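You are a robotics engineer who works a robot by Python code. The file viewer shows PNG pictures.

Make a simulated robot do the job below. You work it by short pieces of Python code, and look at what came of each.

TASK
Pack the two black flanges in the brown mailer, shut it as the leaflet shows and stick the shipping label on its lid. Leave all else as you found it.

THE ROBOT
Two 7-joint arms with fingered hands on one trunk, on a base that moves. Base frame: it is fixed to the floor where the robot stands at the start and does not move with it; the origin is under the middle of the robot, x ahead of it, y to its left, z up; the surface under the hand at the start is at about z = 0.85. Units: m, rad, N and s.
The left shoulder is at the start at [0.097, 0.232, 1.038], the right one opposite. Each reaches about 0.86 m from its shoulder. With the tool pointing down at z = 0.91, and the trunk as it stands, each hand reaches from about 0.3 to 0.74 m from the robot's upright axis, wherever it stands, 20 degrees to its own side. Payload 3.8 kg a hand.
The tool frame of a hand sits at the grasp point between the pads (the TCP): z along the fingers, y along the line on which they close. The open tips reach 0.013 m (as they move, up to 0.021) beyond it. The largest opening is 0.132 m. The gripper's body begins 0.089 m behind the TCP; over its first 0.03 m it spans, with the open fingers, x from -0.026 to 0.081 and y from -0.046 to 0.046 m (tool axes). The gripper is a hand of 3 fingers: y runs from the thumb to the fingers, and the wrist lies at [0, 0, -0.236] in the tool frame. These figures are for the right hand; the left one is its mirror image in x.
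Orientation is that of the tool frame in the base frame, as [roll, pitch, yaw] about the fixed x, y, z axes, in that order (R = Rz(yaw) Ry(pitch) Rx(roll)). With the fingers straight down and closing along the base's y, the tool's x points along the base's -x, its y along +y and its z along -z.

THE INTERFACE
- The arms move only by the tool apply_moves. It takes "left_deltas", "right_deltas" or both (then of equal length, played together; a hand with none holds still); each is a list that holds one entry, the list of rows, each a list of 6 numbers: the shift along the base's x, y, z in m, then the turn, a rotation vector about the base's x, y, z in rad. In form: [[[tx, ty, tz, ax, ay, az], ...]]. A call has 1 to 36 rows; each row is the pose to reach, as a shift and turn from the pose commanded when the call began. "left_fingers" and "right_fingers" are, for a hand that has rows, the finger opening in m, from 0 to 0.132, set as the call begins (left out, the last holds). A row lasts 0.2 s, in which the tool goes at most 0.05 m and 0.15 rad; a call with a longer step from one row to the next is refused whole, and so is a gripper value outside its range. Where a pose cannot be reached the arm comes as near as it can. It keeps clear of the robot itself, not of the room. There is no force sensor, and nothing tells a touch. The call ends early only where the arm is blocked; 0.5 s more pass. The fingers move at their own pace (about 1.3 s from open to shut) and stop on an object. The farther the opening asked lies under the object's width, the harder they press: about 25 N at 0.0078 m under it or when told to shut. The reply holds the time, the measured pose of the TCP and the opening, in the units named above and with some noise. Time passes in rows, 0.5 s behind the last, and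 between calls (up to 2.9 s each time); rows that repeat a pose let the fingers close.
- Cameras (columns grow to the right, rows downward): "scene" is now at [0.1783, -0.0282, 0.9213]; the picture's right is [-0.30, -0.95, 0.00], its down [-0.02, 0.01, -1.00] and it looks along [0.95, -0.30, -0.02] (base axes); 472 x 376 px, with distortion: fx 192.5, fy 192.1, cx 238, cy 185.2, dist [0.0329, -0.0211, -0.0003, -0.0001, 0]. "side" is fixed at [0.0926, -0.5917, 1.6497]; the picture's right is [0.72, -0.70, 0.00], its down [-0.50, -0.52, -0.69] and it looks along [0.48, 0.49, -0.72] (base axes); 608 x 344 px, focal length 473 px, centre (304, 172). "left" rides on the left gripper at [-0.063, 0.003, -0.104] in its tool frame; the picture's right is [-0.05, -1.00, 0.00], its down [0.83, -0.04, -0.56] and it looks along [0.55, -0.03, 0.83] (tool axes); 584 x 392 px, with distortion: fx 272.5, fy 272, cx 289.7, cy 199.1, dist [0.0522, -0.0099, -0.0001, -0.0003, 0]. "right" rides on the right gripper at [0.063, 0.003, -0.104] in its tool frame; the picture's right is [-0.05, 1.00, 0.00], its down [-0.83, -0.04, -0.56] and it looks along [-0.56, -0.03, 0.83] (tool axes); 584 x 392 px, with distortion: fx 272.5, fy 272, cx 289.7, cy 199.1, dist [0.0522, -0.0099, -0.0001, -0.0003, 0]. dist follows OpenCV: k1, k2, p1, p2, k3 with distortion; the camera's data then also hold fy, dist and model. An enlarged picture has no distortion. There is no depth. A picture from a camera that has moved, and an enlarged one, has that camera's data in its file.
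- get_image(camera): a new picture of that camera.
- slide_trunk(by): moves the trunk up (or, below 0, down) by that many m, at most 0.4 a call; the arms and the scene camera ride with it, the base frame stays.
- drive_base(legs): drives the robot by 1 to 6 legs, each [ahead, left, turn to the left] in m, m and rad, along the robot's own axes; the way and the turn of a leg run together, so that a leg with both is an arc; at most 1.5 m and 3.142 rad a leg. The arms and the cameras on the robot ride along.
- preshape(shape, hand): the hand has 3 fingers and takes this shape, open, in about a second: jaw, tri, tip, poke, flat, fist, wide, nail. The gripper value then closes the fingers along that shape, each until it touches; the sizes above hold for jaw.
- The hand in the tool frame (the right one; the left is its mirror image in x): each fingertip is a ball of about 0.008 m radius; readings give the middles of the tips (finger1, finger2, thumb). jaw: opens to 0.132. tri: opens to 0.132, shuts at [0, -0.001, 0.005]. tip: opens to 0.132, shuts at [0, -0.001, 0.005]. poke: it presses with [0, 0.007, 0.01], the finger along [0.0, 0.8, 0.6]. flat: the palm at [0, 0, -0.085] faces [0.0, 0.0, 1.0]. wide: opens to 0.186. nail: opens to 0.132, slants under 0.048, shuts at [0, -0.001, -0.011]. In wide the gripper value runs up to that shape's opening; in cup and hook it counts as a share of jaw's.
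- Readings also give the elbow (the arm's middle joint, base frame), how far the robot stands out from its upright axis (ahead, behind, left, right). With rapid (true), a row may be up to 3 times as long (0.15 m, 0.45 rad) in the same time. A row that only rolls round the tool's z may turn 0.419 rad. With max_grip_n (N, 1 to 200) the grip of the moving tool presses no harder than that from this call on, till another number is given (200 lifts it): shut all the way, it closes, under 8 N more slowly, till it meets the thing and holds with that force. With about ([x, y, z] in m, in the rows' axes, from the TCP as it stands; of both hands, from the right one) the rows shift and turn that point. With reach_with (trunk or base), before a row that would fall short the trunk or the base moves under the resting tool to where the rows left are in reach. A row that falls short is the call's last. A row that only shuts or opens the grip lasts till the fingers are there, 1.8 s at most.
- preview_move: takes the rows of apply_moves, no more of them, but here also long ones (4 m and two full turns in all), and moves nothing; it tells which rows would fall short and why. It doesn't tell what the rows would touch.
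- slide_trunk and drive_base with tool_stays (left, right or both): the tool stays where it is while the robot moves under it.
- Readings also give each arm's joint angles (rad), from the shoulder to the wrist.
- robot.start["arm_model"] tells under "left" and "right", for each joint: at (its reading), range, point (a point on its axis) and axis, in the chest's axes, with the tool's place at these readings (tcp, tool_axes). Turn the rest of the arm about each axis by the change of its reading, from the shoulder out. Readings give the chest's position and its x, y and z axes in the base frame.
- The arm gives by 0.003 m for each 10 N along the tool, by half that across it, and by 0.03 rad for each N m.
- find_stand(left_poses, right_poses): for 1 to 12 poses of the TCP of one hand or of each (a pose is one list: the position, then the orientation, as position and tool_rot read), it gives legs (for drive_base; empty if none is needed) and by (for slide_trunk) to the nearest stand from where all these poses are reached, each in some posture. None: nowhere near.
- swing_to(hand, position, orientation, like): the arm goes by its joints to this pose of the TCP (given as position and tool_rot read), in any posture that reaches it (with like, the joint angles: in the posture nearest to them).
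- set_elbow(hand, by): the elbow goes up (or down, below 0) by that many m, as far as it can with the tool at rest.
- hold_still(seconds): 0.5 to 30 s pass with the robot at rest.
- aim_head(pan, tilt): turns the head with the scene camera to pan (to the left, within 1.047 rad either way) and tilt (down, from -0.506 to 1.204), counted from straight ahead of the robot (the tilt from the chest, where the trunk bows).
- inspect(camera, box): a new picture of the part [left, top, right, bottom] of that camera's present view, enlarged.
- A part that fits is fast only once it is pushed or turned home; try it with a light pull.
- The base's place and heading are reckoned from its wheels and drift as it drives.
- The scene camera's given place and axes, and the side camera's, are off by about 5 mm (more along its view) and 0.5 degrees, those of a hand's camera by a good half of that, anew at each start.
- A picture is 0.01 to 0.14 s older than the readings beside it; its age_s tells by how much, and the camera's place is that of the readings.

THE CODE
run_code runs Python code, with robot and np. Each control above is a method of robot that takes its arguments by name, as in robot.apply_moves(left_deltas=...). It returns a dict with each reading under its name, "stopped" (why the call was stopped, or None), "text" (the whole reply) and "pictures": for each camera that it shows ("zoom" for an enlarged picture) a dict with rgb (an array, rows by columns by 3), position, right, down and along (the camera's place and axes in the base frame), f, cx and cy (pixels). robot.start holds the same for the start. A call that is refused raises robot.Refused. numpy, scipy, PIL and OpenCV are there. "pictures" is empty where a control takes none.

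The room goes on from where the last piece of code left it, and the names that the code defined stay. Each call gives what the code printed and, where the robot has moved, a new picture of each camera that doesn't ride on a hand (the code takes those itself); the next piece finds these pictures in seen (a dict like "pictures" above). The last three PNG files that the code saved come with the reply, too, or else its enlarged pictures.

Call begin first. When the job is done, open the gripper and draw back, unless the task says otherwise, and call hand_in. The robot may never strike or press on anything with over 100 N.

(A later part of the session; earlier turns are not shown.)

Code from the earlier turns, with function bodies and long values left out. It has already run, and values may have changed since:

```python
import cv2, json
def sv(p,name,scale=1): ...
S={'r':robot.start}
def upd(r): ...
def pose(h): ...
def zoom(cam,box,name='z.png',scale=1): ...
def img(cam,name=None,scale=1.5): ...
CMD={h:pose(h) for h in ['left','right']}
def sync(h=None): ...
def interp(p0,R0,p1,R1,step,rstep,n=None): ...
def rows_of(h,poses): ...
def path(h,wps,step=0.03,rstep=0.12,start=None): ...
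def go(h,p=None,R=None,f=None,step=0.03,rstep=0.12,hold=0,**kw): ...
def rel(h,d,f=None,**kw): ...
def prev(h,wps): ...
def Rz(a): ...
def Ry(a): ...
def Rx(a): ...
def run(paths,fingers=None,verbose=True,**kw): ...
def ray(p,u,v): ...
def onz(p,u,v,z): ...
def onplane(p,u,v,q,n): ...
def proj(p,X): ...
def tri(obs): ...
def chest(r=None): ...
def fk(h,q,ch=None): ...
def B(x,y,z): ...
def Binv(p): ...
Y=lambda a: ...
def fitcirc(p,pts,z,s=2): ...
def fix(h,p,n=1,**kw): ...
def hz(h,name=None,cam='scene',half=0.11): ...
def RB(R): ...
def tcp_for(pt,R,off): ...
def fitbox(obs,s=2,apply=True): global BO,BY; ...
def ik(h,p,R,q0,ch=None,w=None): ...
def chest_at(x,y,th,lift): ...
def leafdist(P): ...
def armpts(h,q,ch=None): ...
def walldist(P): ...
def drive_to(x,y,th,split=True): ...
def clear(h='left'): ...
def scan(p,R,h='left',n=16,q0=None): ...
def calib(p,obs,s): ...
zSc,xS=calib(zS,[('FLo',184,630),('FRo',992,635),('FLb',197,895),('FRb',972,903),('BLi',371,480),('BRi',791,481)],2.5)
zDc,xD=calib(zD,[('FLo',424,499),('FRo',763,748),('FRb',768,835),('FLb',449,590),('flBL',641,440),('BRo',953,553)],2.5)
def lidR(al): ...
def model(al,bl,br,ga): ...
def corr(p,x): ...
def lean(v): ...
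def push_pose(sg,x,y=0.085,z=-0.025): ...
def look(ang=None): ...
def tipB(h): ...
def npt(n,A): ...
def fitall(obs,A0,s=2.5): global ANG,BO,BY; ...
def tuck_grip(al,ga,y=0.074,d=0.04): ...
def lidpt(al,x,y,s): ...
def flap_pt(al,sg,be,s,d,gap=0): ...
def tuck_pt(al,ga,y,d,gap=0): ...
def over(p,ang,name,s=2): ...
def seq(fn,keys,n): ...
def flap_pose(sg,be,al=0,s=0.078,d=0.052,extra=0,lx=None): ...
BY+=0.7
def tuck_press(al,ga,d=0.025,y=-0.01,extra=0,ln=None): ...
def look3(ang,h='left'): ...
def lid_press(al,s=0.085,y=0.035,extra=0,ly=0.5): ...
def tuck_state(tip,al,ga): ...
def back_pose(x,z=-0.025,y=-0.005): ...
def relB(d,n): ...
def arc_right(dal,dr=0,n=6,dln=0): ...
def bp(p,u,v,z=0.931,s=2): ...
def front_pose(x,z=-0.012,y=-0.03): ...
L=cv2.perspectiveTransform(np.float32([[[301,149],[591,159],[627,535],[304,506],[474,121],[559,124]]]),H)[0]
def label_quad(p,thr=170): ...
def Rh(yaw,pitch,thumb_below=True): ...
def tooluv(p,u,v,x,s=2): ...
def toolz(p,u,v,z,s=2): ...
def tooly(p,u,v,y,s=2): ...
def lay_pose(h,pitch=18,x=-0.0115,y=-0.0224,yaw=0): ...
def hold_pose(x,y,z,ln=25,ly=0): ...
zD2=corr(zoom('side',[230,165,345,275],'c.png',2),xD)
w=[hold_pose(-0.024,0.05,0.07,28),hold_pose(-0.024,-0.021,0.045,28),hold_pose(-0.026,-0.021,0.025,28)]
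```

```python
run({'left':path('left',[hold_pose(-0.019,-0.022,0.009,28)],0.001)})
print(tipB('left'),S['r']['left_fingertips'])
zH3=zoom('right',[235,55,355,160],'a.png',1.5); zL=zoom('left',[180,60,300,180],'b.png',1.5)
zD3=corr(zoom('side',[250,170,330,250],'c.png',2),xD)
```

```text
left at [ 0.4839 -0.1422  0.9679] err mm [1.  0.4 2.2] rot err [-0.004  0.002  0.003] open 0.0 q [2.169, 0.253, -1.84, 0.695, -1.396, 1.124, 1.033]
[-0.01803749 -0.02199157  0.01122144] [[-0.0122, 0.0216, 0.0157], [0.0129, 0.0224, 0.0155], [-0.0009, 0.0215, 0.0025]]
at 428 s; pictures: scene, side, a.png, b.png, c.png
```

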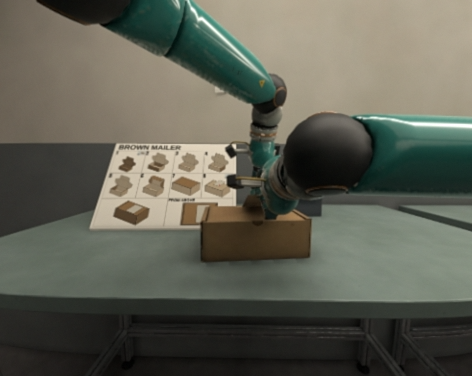

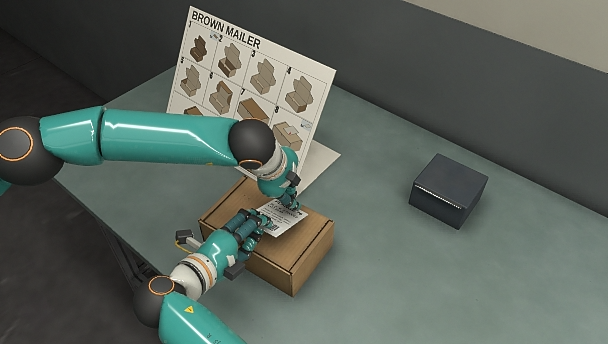

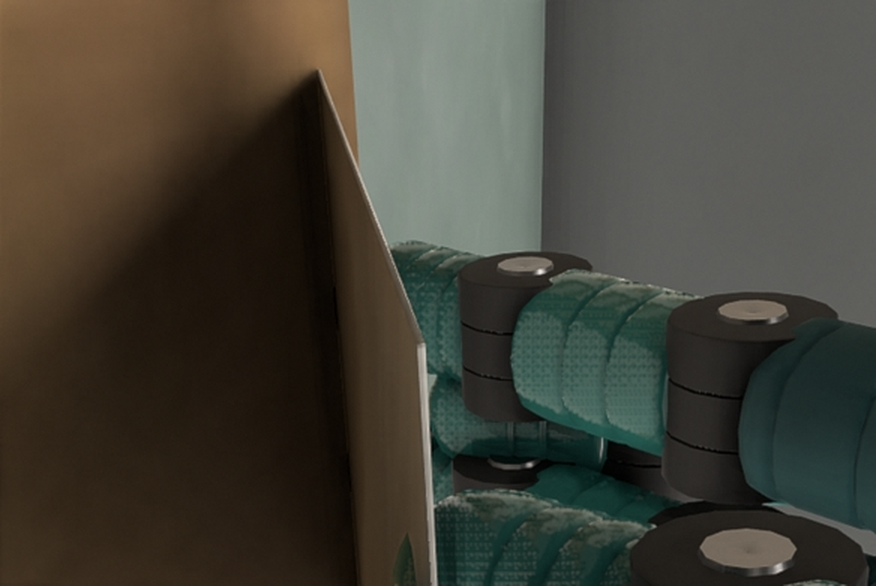

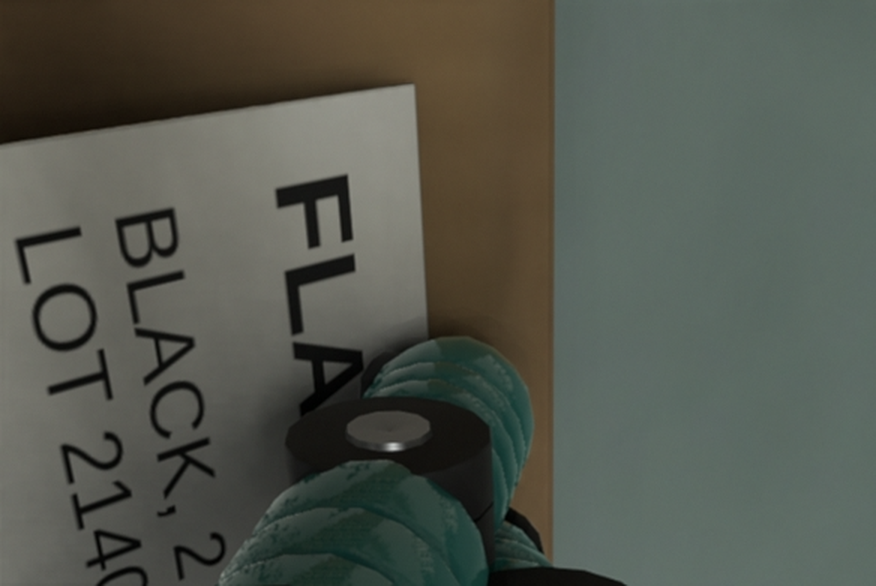

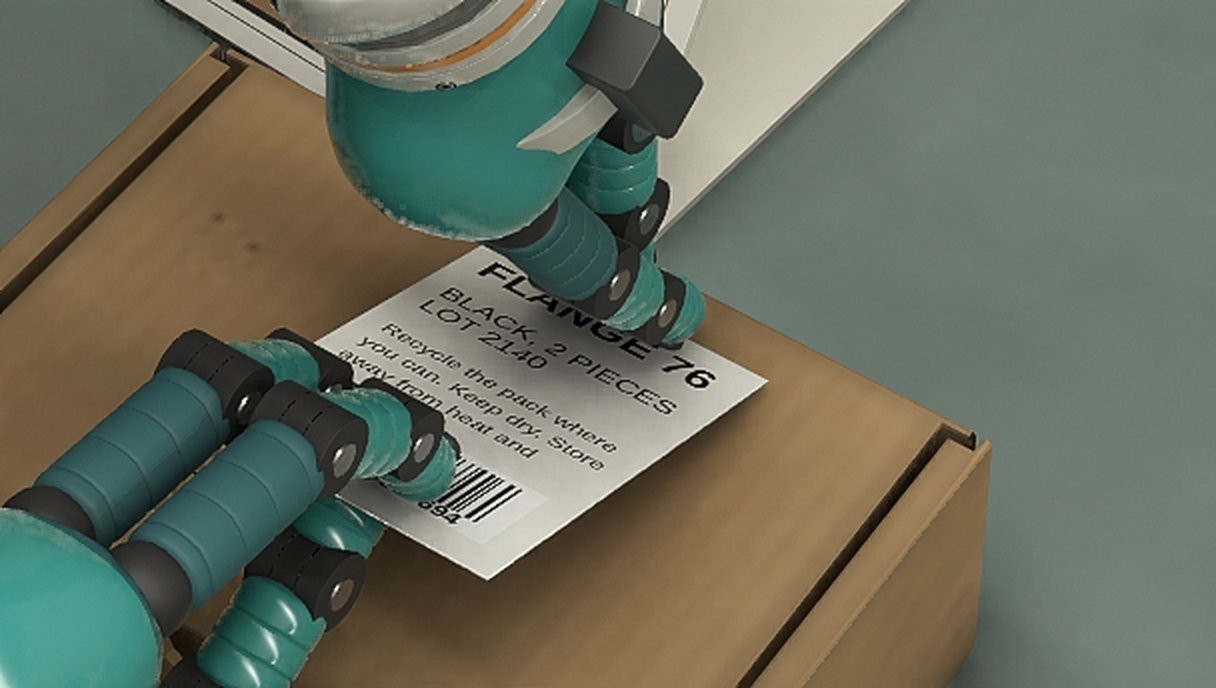

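```python
P,R=CMD['right']; print('thumb',Binv(P+R.apply([0,-0.0065,0.0035])).round(4))
run({'right':interp(P,R,P+[0,0,0.003],R,1,1,n=4),'left':path('left',[hold_pose(-0.019,-0.022,0.0085,28)],0.001)},{'right':0.014})
print(S['r']['right_fingertips'],S['r']['left_fingertips'],tipB('left'))
zH3=img('right','a.png',2); zL=zoom('left',[180,60,300,180],'b.png',1.5)
zD3=corr(zoom('side',[230,170,330,270],'c.png',2),xD)
```

```text
thumb [-0.1097 -0.0184  0.0344]
right at [ 0.377  -0.1619  0.9751] err mm [-1.5  0.7 -0.5] rot err [ 0.001 -0.004  0.   ] open 0.0143 q [1.424, 0.801, -1.196, 2.093, 0.021, -1.471, 1.511]
left at [ 0.4813 -0.1434  0.9661] err mm [-1.6 -0.8  0.9] rot err [-0.004  0.004  0.003] open 0.0 q [2.168, 0.253, -1.84, 0.695, -1.396, 1.124, 1.035]
[[0.0119, 0.0153, 0.0054], [-0.0123, 0.0148, 0.0055], [-0.0006, -0.0161, 0.0037]] [[-0.0122, 0.0216, 0.0157], [0.0129, 0.0224, 0.0155], [-0.0009, 0.0215, 0.0025]] [-0.02089026 -0.02258487  0.00945025]
at 431 s; pictures: scene, side, a.png, b.png, c.png
```

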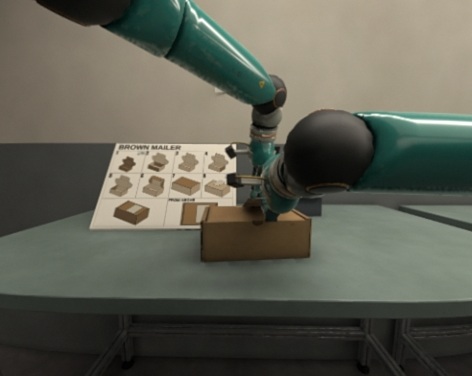

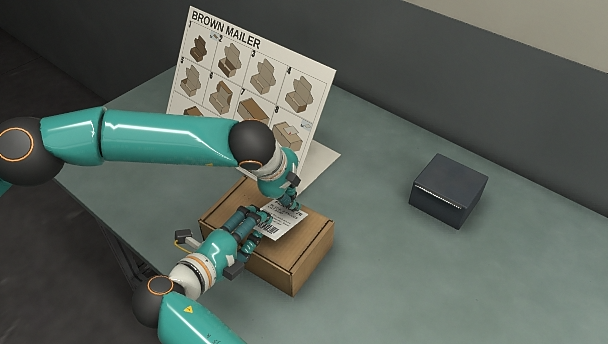

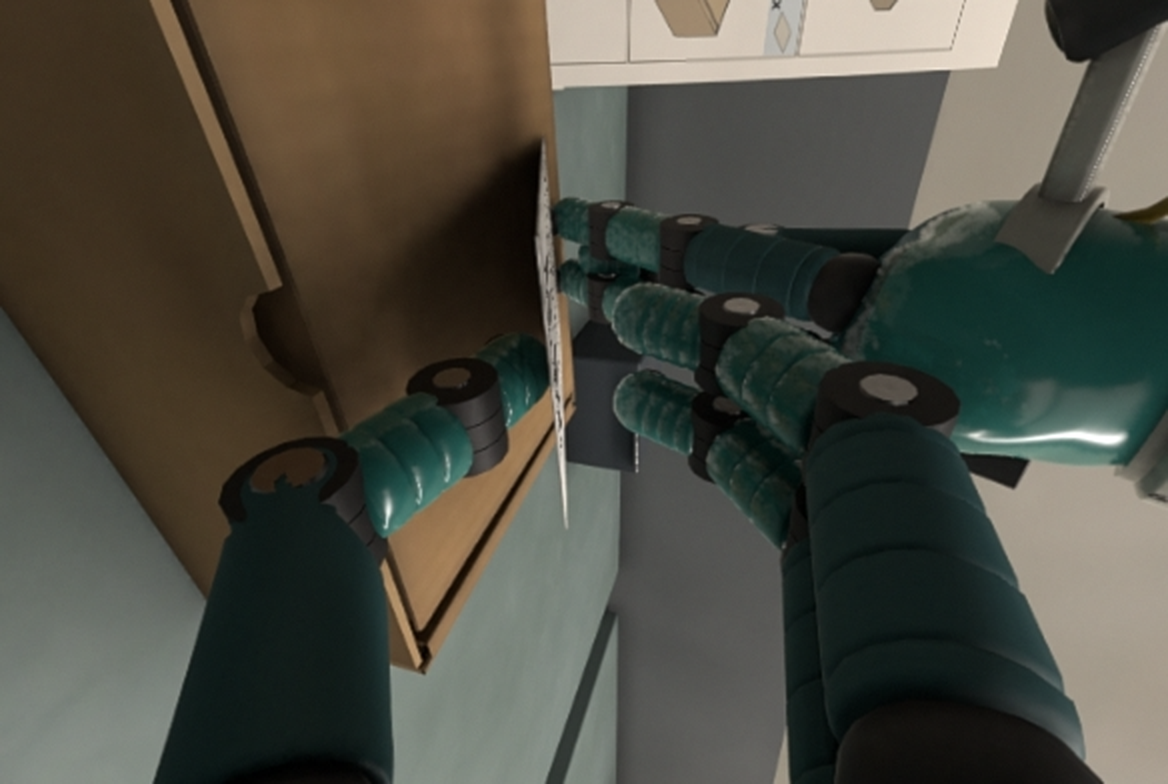

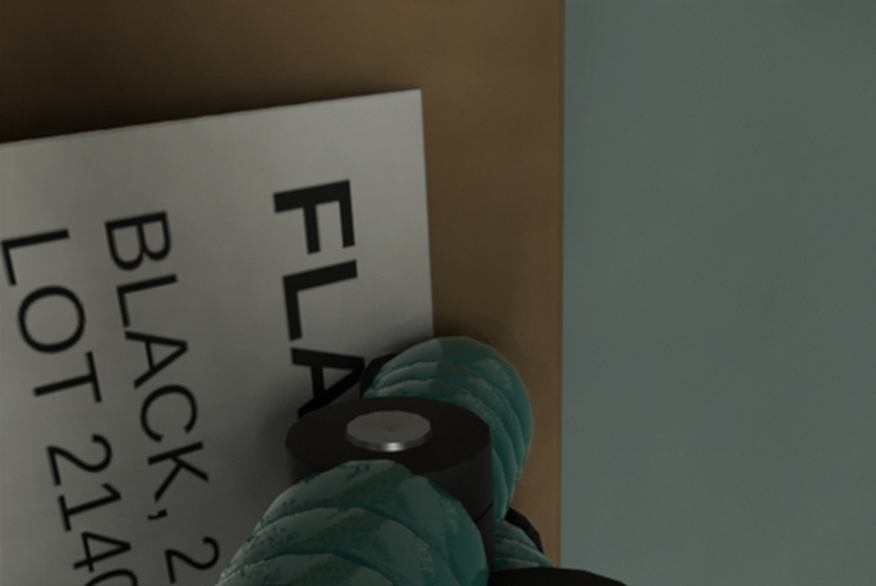

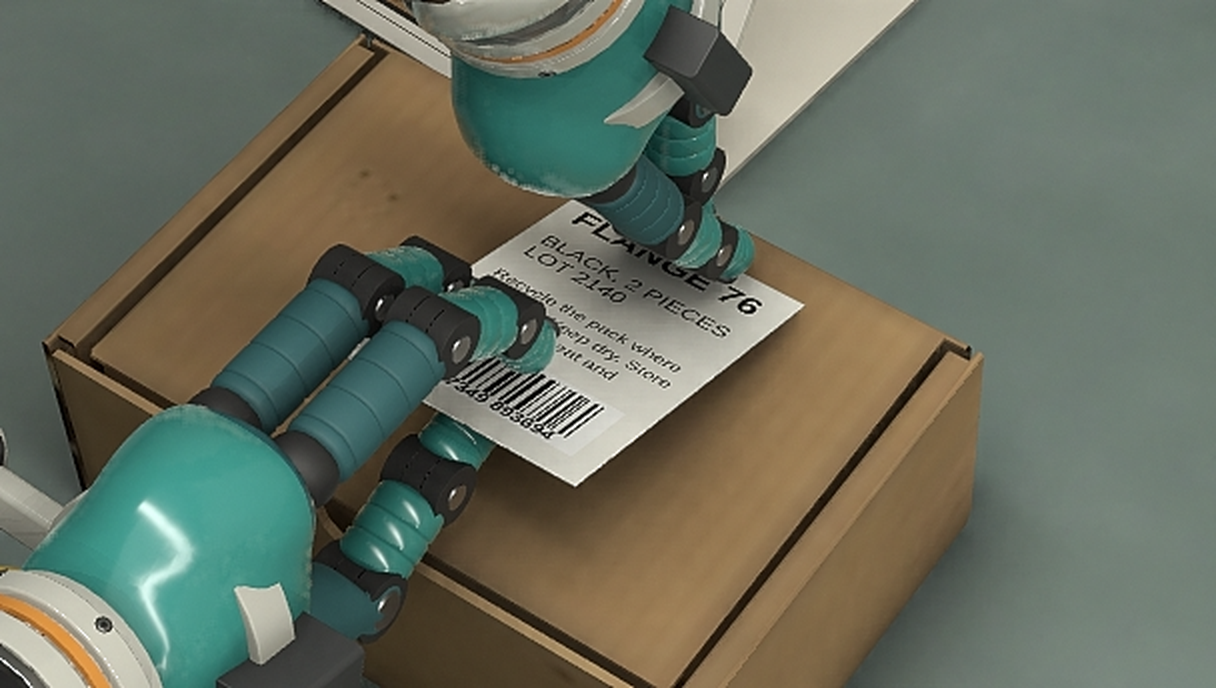

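```python
TH=np.array([0,-0.0161,0.0037])
P,R=CMD['right']; t0=Binv(P+R.apply(TH)); print(t0)
def th_pose(x,z,pitch):
    R=Rh(BY,pitch); return tcp_for(B(x,t0[1],z),R,TH),R
pr=[th_pose(t0[0],t0[2],p) for p in (21,24,27,30)]+[th_pose(t0[0]-0.001*i/4,t0[2]-0.010*i/4,30+i) for i in (1,2,3,4)]
pl=[CMD['left']]*4+interp(*CMD['left'],*hold_pose(-0.019,-0.022,0.0075,28),1,1,n=4)
run({'right':pr,'left':pl})
print(S['r']['right_fingertips'],S['r']['left_fingertips'],tipB('left'))
zH3=img('right','a.png',2); zL=zoom('left',[180,60,300,180],'b.png',1.5)
zD3=corr(zoom('side',[190,150,340,290],'c.png',2),xD)
```

```text
[-0.11243816 -0.0184      0.02816895]
right at [ 0.3804 -0.1612  0.9653] err mm [-1.5  0.7  0.7] rot err [-0.002 -0.005 -0.001] open 0.0143 q [1.506, 0.798, -1.11, 2.007, 0.428, -1.473, 1.388]
left at [ 0.4822 -0.1421  0.9651] err mm [-0.7  0.5  0.9] rot err [-0.004  0.004  0.003] open 0.0 q [2.164, 0.251, -1.841, 0.693, -1.398, 1.121, 1.035]
[[0.0119, 0.0153, 0.0054], [-0.0123, 0.0148, 0.0055], [-0.0006, -0.0161, 0.0037]] [[-0.0121, 0.0224, 0.0158], [0.0129, 0.0224, 0.0155], [-0.0009, 0.0215, 0.0025]] [-0.01972426 -0.02151695  0.00845025]
at 433 s; pictures: scene, side, a.png, b.png, c.png
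```

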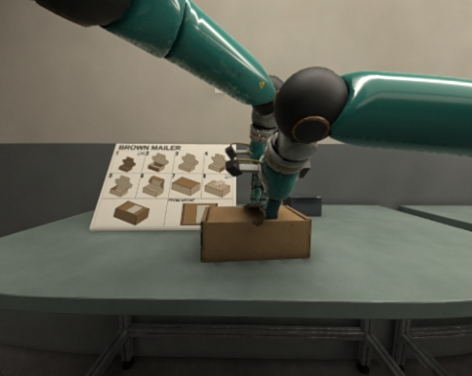

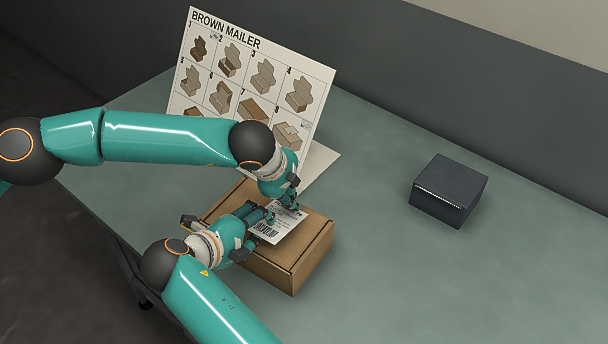

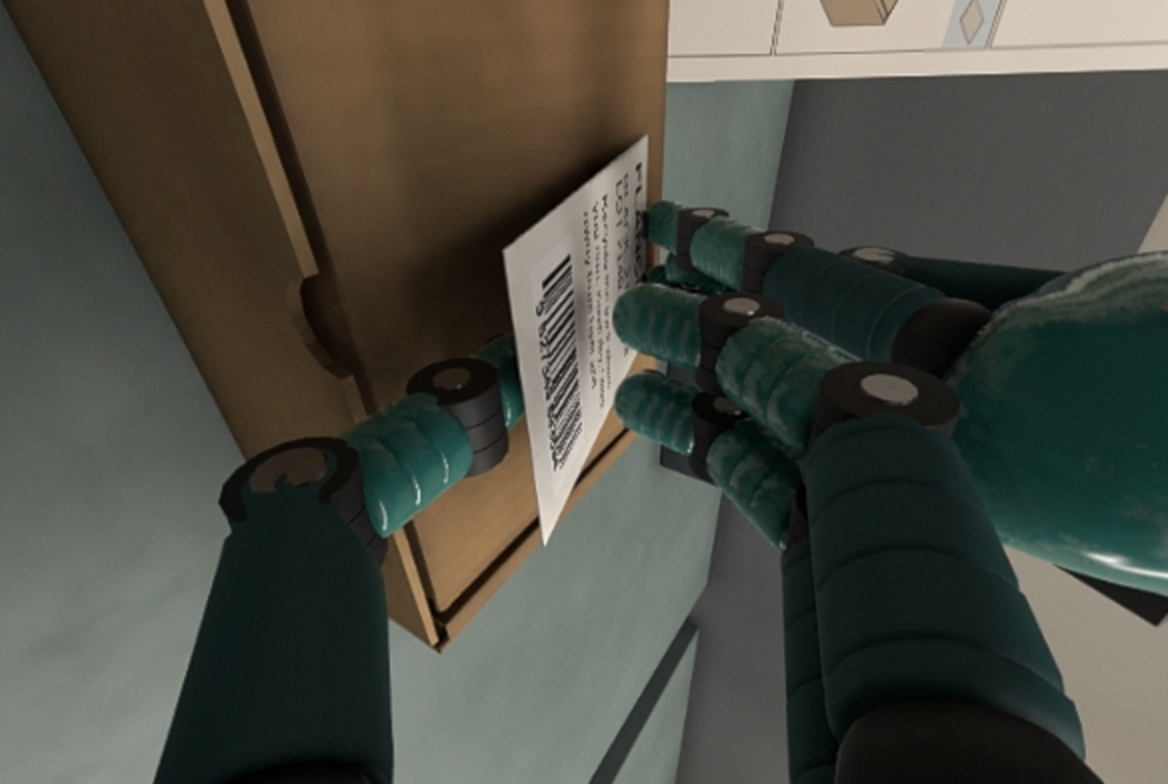

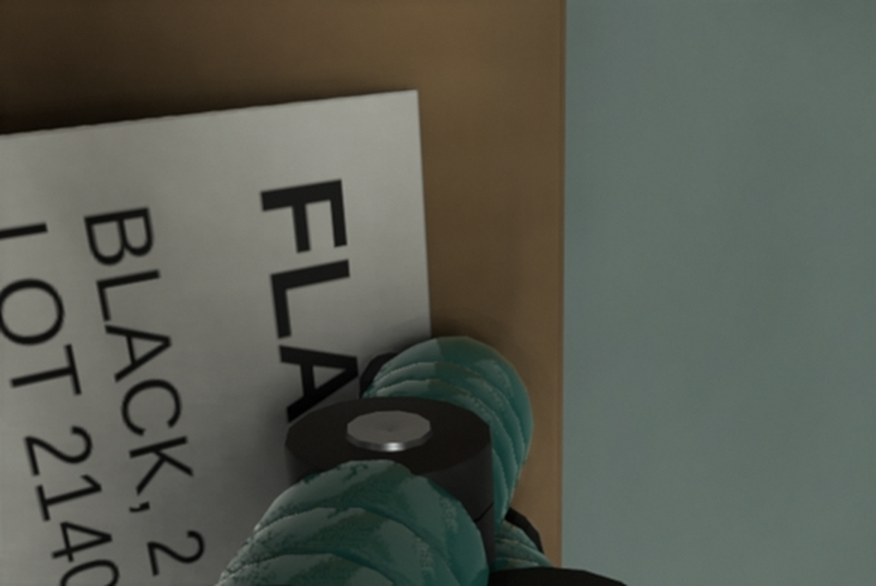

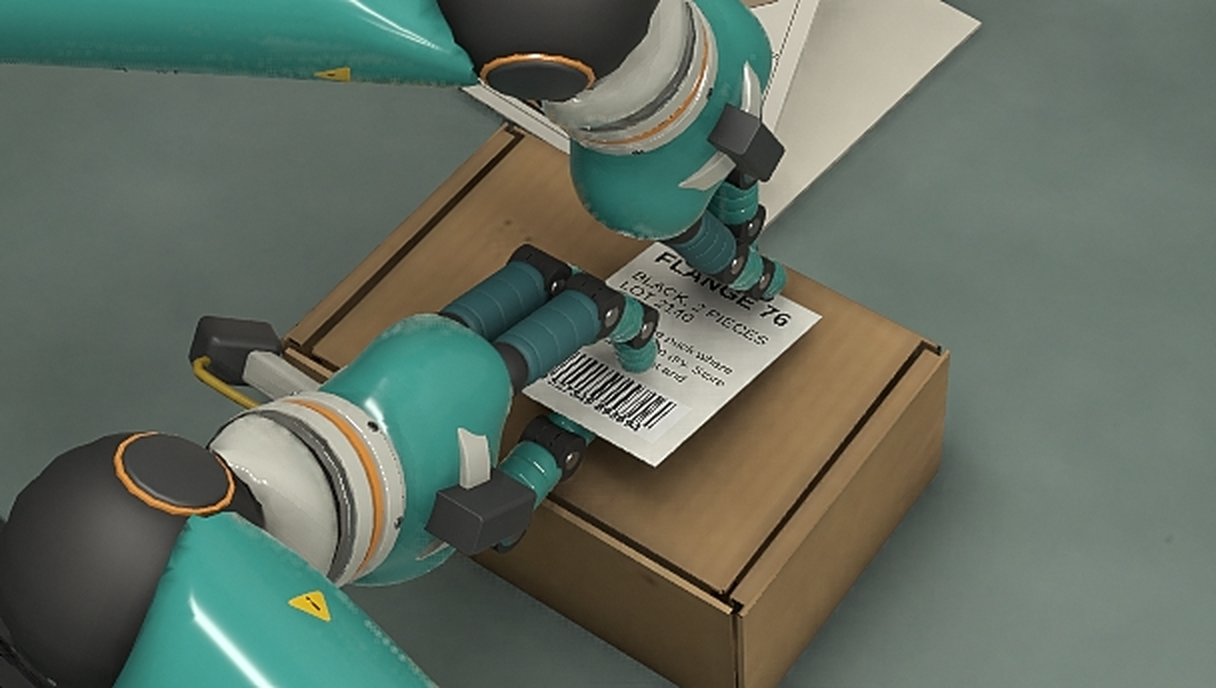

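```python
pr=[th_pose(t0[0]-0.001-0.002*i,t0[2]-0.010,34) for i in range(1,15)]
pl=interp(*CMD['left'],*hold_pose(-0.019,-0.022,0.0062,28),1,1,n=8)
run({'right':pr,'left':pl})
print(S['r']['right_fingertips'],S['r']['left_fingertips'],tipB('left'))
zH3=img('right','a.png',2); zL=img('left','b.png',2)
zD3=corr(zoom('side',[190,150,340,290],'c.png',2),xD)
```

```text
right at [ 0.3535 -0.1681  0.9647] err mm [-1.1 -0.   0.1] rot err [-0.002 -0.005 -0.001] open 0.0143 q [1.485, 0.812, -1.105, 2.11, 0.412, -1.548, 1.421]
left at [ 0.4811 -0.1426  0.9657] err mm [-1.8 -0.   2.8] rot err [-0.005  0.004  0.003] open 0.0 q [2.164, 0.253, -1.841, 0.698, -1.398, 1.121, 1.038]
[[0.0119, 0.0153, 0.0054], [-0.0123, 0.0148, 0.0055], [-0.0006, -0.0161, 0.0037]] [[-0.0124, 0.0223, 0.0161], [0.0119, 0.0219, 0.0151], [-0.0009, 0.0215, 0.0025]] [-0.0209077  -0.02178609  0.00905034]
at 436 s; pictures: scene, side, a.png, b.png, c.png
```

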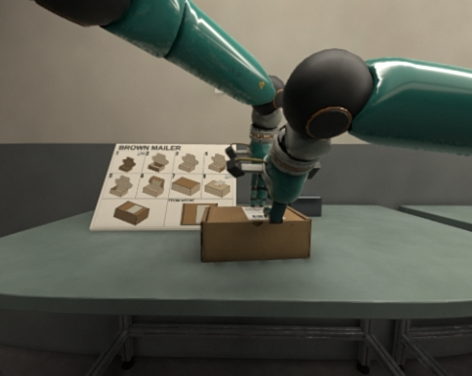

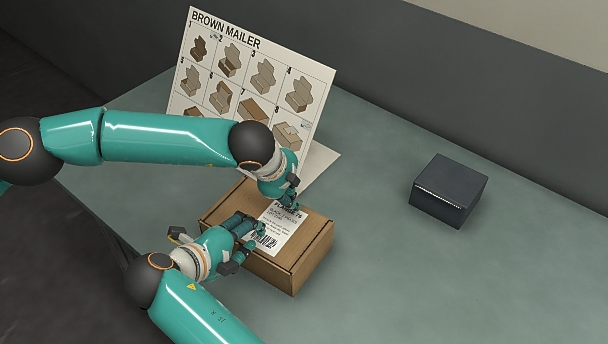

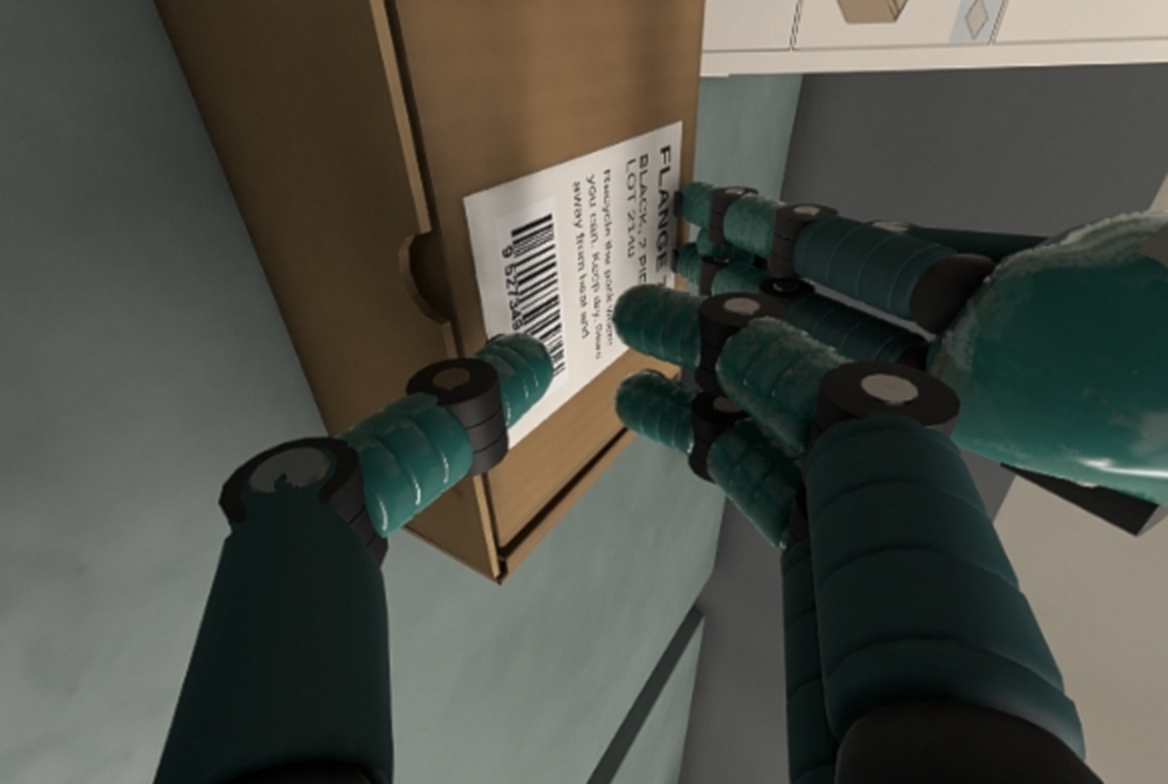

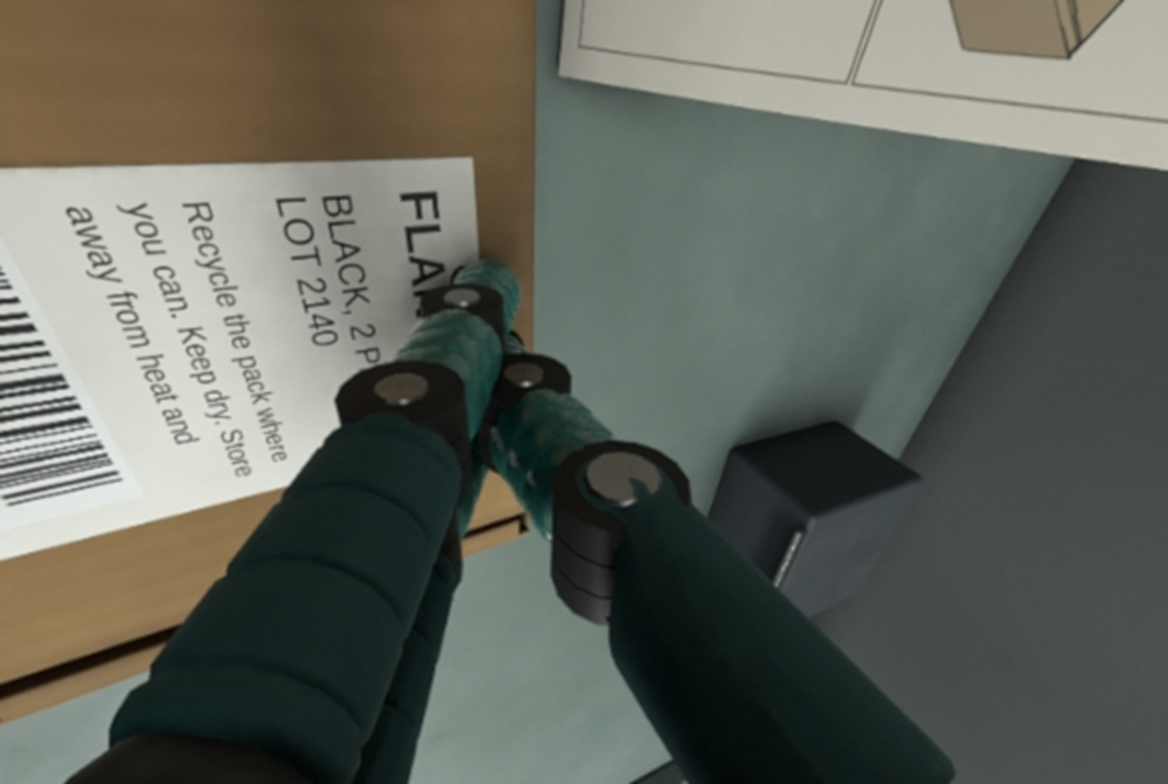

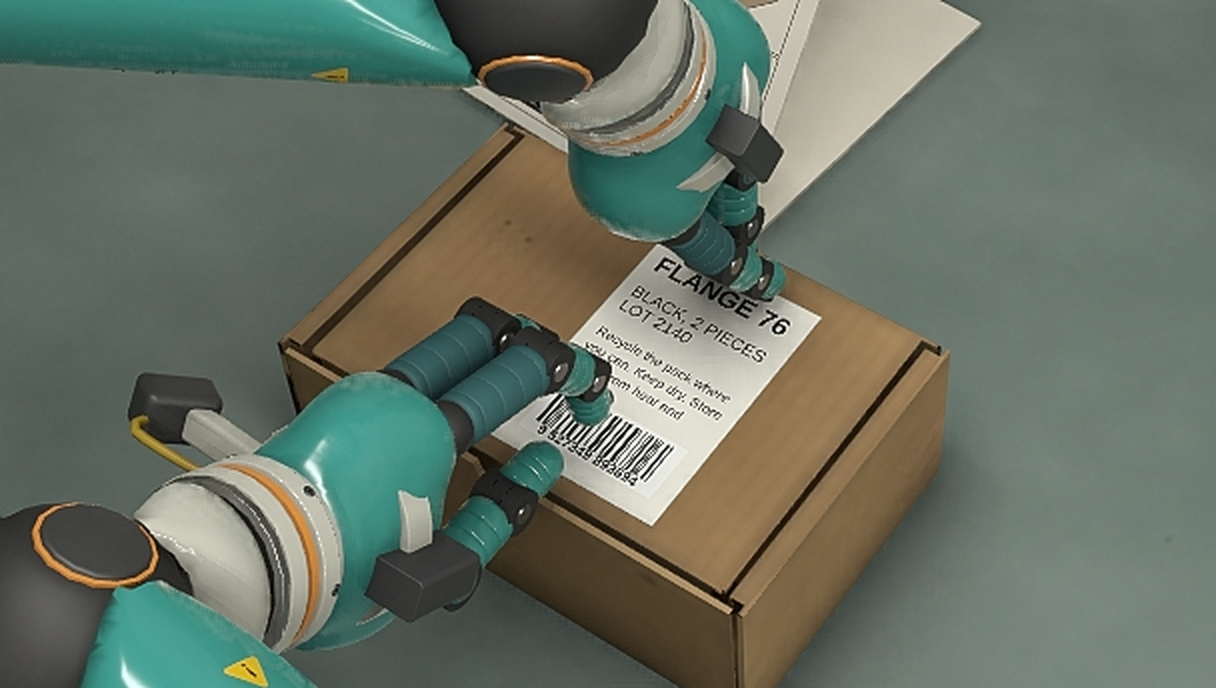

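```python
P,R=CMD['right']
run({'right':path('right',[(P+Rz(BY).apply([-0.01,0,0.04]),None),(P+Rz(BY).apply([0.0,-0.2,0.06]),None)],0.025)})
run({'left':path('left',[hold_pose(-0.019,-0.022,0.03,28),hold_pose(-0.06,0.09,0.07,28)],0.015)})
zD4=corr(zoom('side',[180,160,350,305],'a.png',2),xD)
zS4=corr(zoom('scene',[190,190,325,275],'b.png',2),xS)
```

```text
right at [ 0.397  -0.3621  1.0257] err mm [-1.9  1.   1.1] rot err [-0.002 -0.005 -0.001] open 0.0143 q [1.321, 1.454, -0.871, 2.185, 0.756, -1.08, 1.173]
left at [ 0.4174 -0.0415  1.0263] err mm [-0.7  0.9 -0.4] rot err [-0.005  0.002  0.001] open 0.0 q [2.361, 0.73, -1.913, 1.379, -1.436, 1.086, 1.229]
at 441 s; pictures: scene, side, a.png, b.png
```

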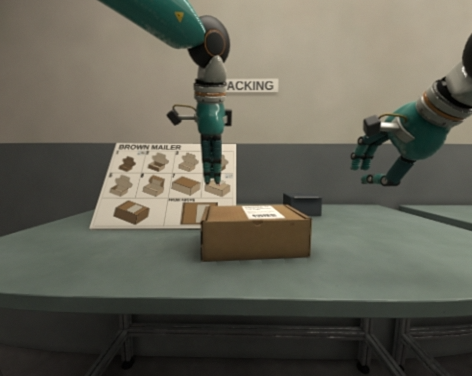

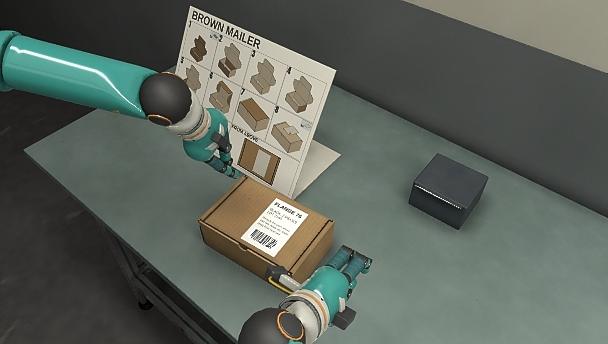

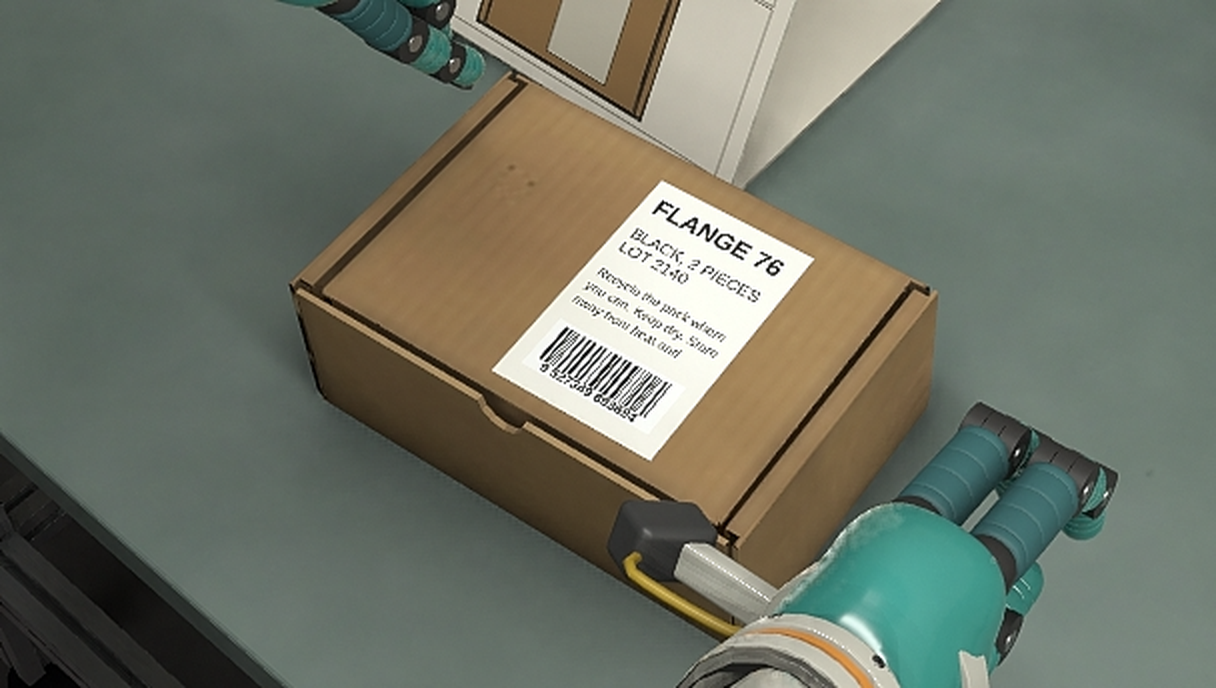

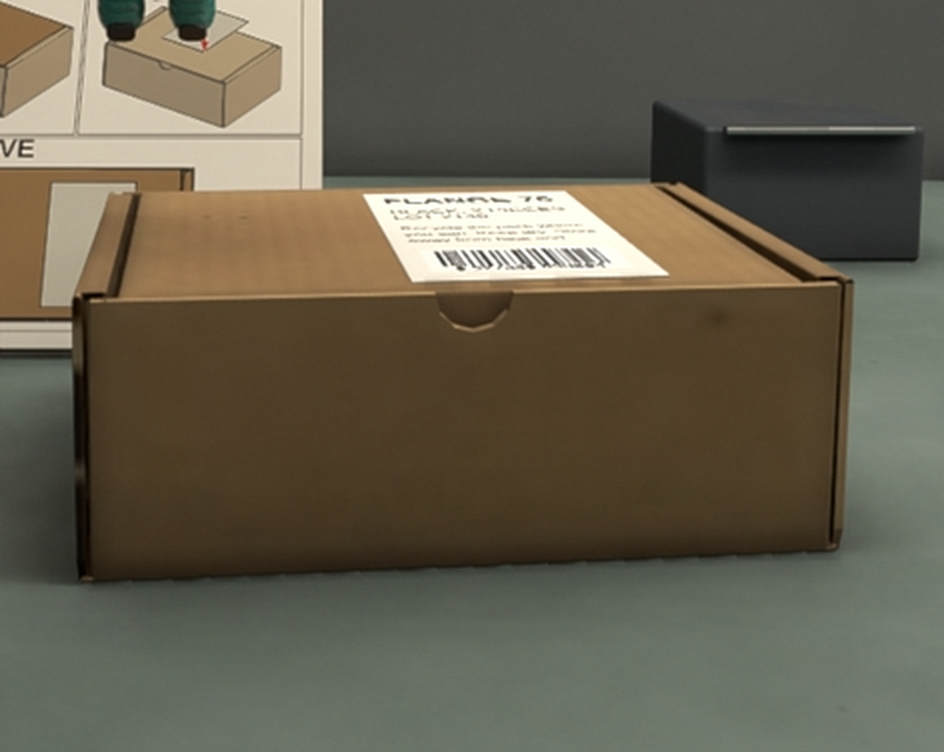

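```python
src=np.float32([[290,285],[510,70],[938,292],[738,545]]); dst=np.float32([[-141,109.5],[0,109.5],[0,-109.5],[-141,-109.5]])
H2=cv2.getPerspectiveTransform(src,dst)
print(cv2.perspectiveTransform(np.float32([[[652,461],[493,371],[662,181],[814,260]]]),H2)[0].round(1)); print('target',L[:4].round(1))
ql=np.array(S['r']['left_joint angles'])
for ln in (10,15,20,28):
    for x in (-0.025,-0.07,-0.11):
        q,e=ik('left',*hold_pose(x,-0.045,0.008,ln),ql); print(ln,x,q[3].round(2),round(e,4),end=' | ')
    print()
```

```text
[[-128.7  -61.1]
 [-129.2   15.3]
 [ -14.4   17.5]
 [ -14.1  -58.7]]
target [[-127.8  -58.2]
 [-127.7   17.9]
 [ -13.4   18. ]
 [ -13.4  -58.1]]
10 -0.025 0.19 0.2131 | 10 -0.07 0.19 0.0649 | 10 -0.11 0.64 0.0 | 
15 -0.025 0.19 0.1408 | 15 -0.07 0.33 0.0001 | 15 -0.11 0.85 0.0 | 
20 -0.025 0.19 0.0693 | 20 -0.07 0.68 0.0 | 20 -0.11 1.0 0.0 | 
28 -0.025 0.56 0.0 | 28 -0.07 0.96 0.0 | 28 -0.11 1.19 0.0 |
at 441 s; pictures: none, as the robot has not moved
```

```python
r=upd(robot.drive_base(legs=[[0.08,0.0,0.0]])); sync(); print(r['robot x, y, heading'],r['stopped'])
run({'left':path('left',[hold_pose(-0.07,-0.021,0.05,5),hold_pose(-0.07,-0.021,0.014,5)],0.015)})
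for z in (0.009,0.006,0.003):
    run({'left':path('left',[hold_pose(-0.07,-0.021,z,5)],0.0015)},verbose=False)
    print(z,tipB('left').round(4),S['r']['left_fingertips'])
zS4=corr(zoom('scene',[170,190,345,300],'b.png',2),xS); zL=img('left','a.png',2)
```

```text
[-0.1447, -0.1724, 0.117] None
left at [ 0.4409 -0.1505  0.9642] err mm [-0.8  0.4  1.1] rot err [ 0.003 -0.001  0.   ] open 0.0 q [2.224, 0.408, -1.765, 1.014, -1.131, 1.342, 1.096]
0.009 [-0.0698 -0.0204  0.0086] [[-0.012, 0.0235, 0.0159], [0.0126, 0.0228, 0.0153], [-0.0009, 0.0215, 0.0025]]
0.006 [-0.071  -0.0217  0.0076] [[-0.012, 0.0235, 0.0159], [0.0126, 0.0228, 0.0153], [-0.0009, 0.0215, 0.0025]]
0.003 [-0.0711 -0.0218  0.0074] [[-0.012, 0.0235, 0.0159], [0.0126, 0.0228, 0.0153], [-0.0009, 0.0215, 0.0025]]
at 448 s; pictures: scene, side, b.png, a.png
```

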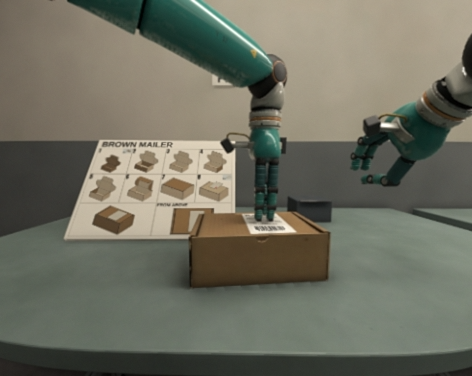

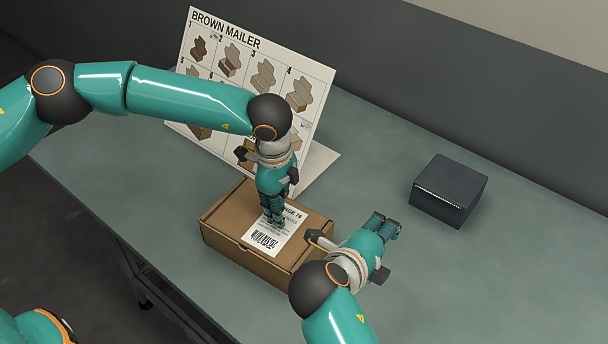

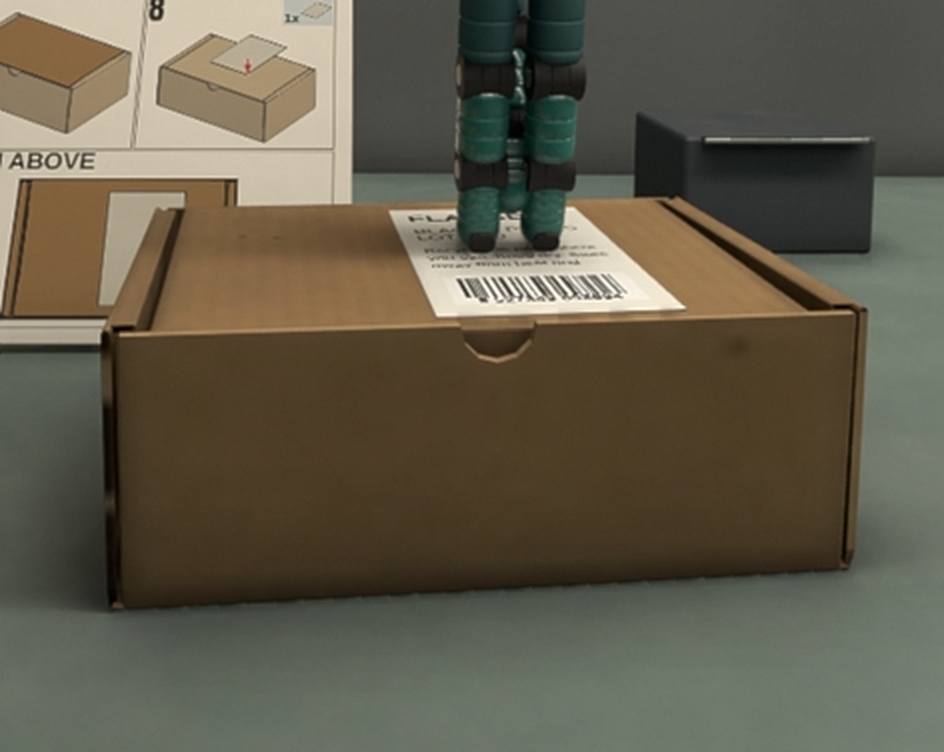

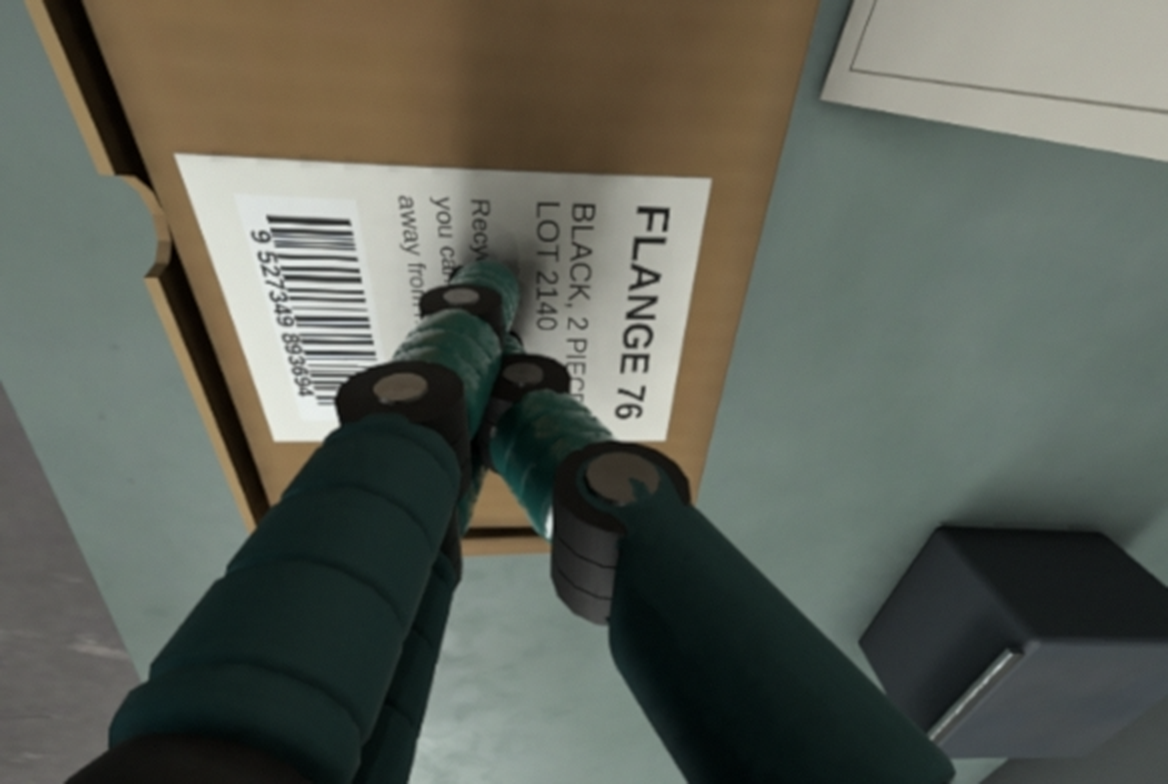

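```python
def zc(x): return np.interp(x,[-0.12,-0.07,-0.02],[0.0066,0.0076,0.0088])
run({'left':[CMD['left']]*3+path('left',[hold_pose(-0.07,-0.021,0.016,5)],0.005)},verbose=False)
def press_at(x,y,ln=8,depth=0.004,hold=3):
    up=hold_pose(x,y,0.016,ln)
    pa=path('left',[up],0.02)+[hold_pose(x,y,zc(x)+0.002,ln),hold_pose(x,y,zc(x)-0.001,ln)]+[hold_pose(x,y,zc(x)-depth,ln)]*hold
    r=run({'left':pa},verbose=False); t=tipB('left')
    run({'left':[hold_pose(x,y,zc(x)+0.002,ln),up]},verbose=False)
    print(x,y,(t*1000).round(1),'give',round((t[2]-zc(x)+depth)*1000,1))
    return r
for x,ys in [(-0.022,(-0.002,-0.04)),(-0.046,(-0.04,-0.002)),(-0.072,(-0.002,-0.04)),(-0.096,(-0.04,-0.002)),(-0.119,(-0.002,-0.04))]:
    for y in ys:
        r=press_at(x,y)
        if r.get('bad'): break
    if r.get('bad'): break
zL=img('left','a.png',2); zS4=corr(zoom('scene',[170,190,345,300],'b.png',2),xS)
```

```text
-0.022 -0.002 [-22.   -0.4   9.5] give 4.7
-0.022 -0.04 [-22.3 -39.9   8.1] give 3.4
-0.046 -0.04 [-46.5 -40.1   8.3] give 4.1
-0.046 -0.002 [-45.8  -0.6   8.5] give 4.3
-0.072 -0.002 [-71.6  -1.7   7. ] give 3.5
-0.072 -0.04 [-72.7 -39.7   6.6] give 3.0
-0.096 -0.04 [-94.9 -38.8   6.5] give 3.5
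-0.096 -0.002 [-96.4  -1.8   5.2] give 2.1
-0.119 -0.002 [-119.6   -0.7    5.4] give 2.7
-0.119 -0.04 [-117.4  -39.7    5.4] give 2.7
at 474 s; pictures: scene, side, a.png, b.png
```

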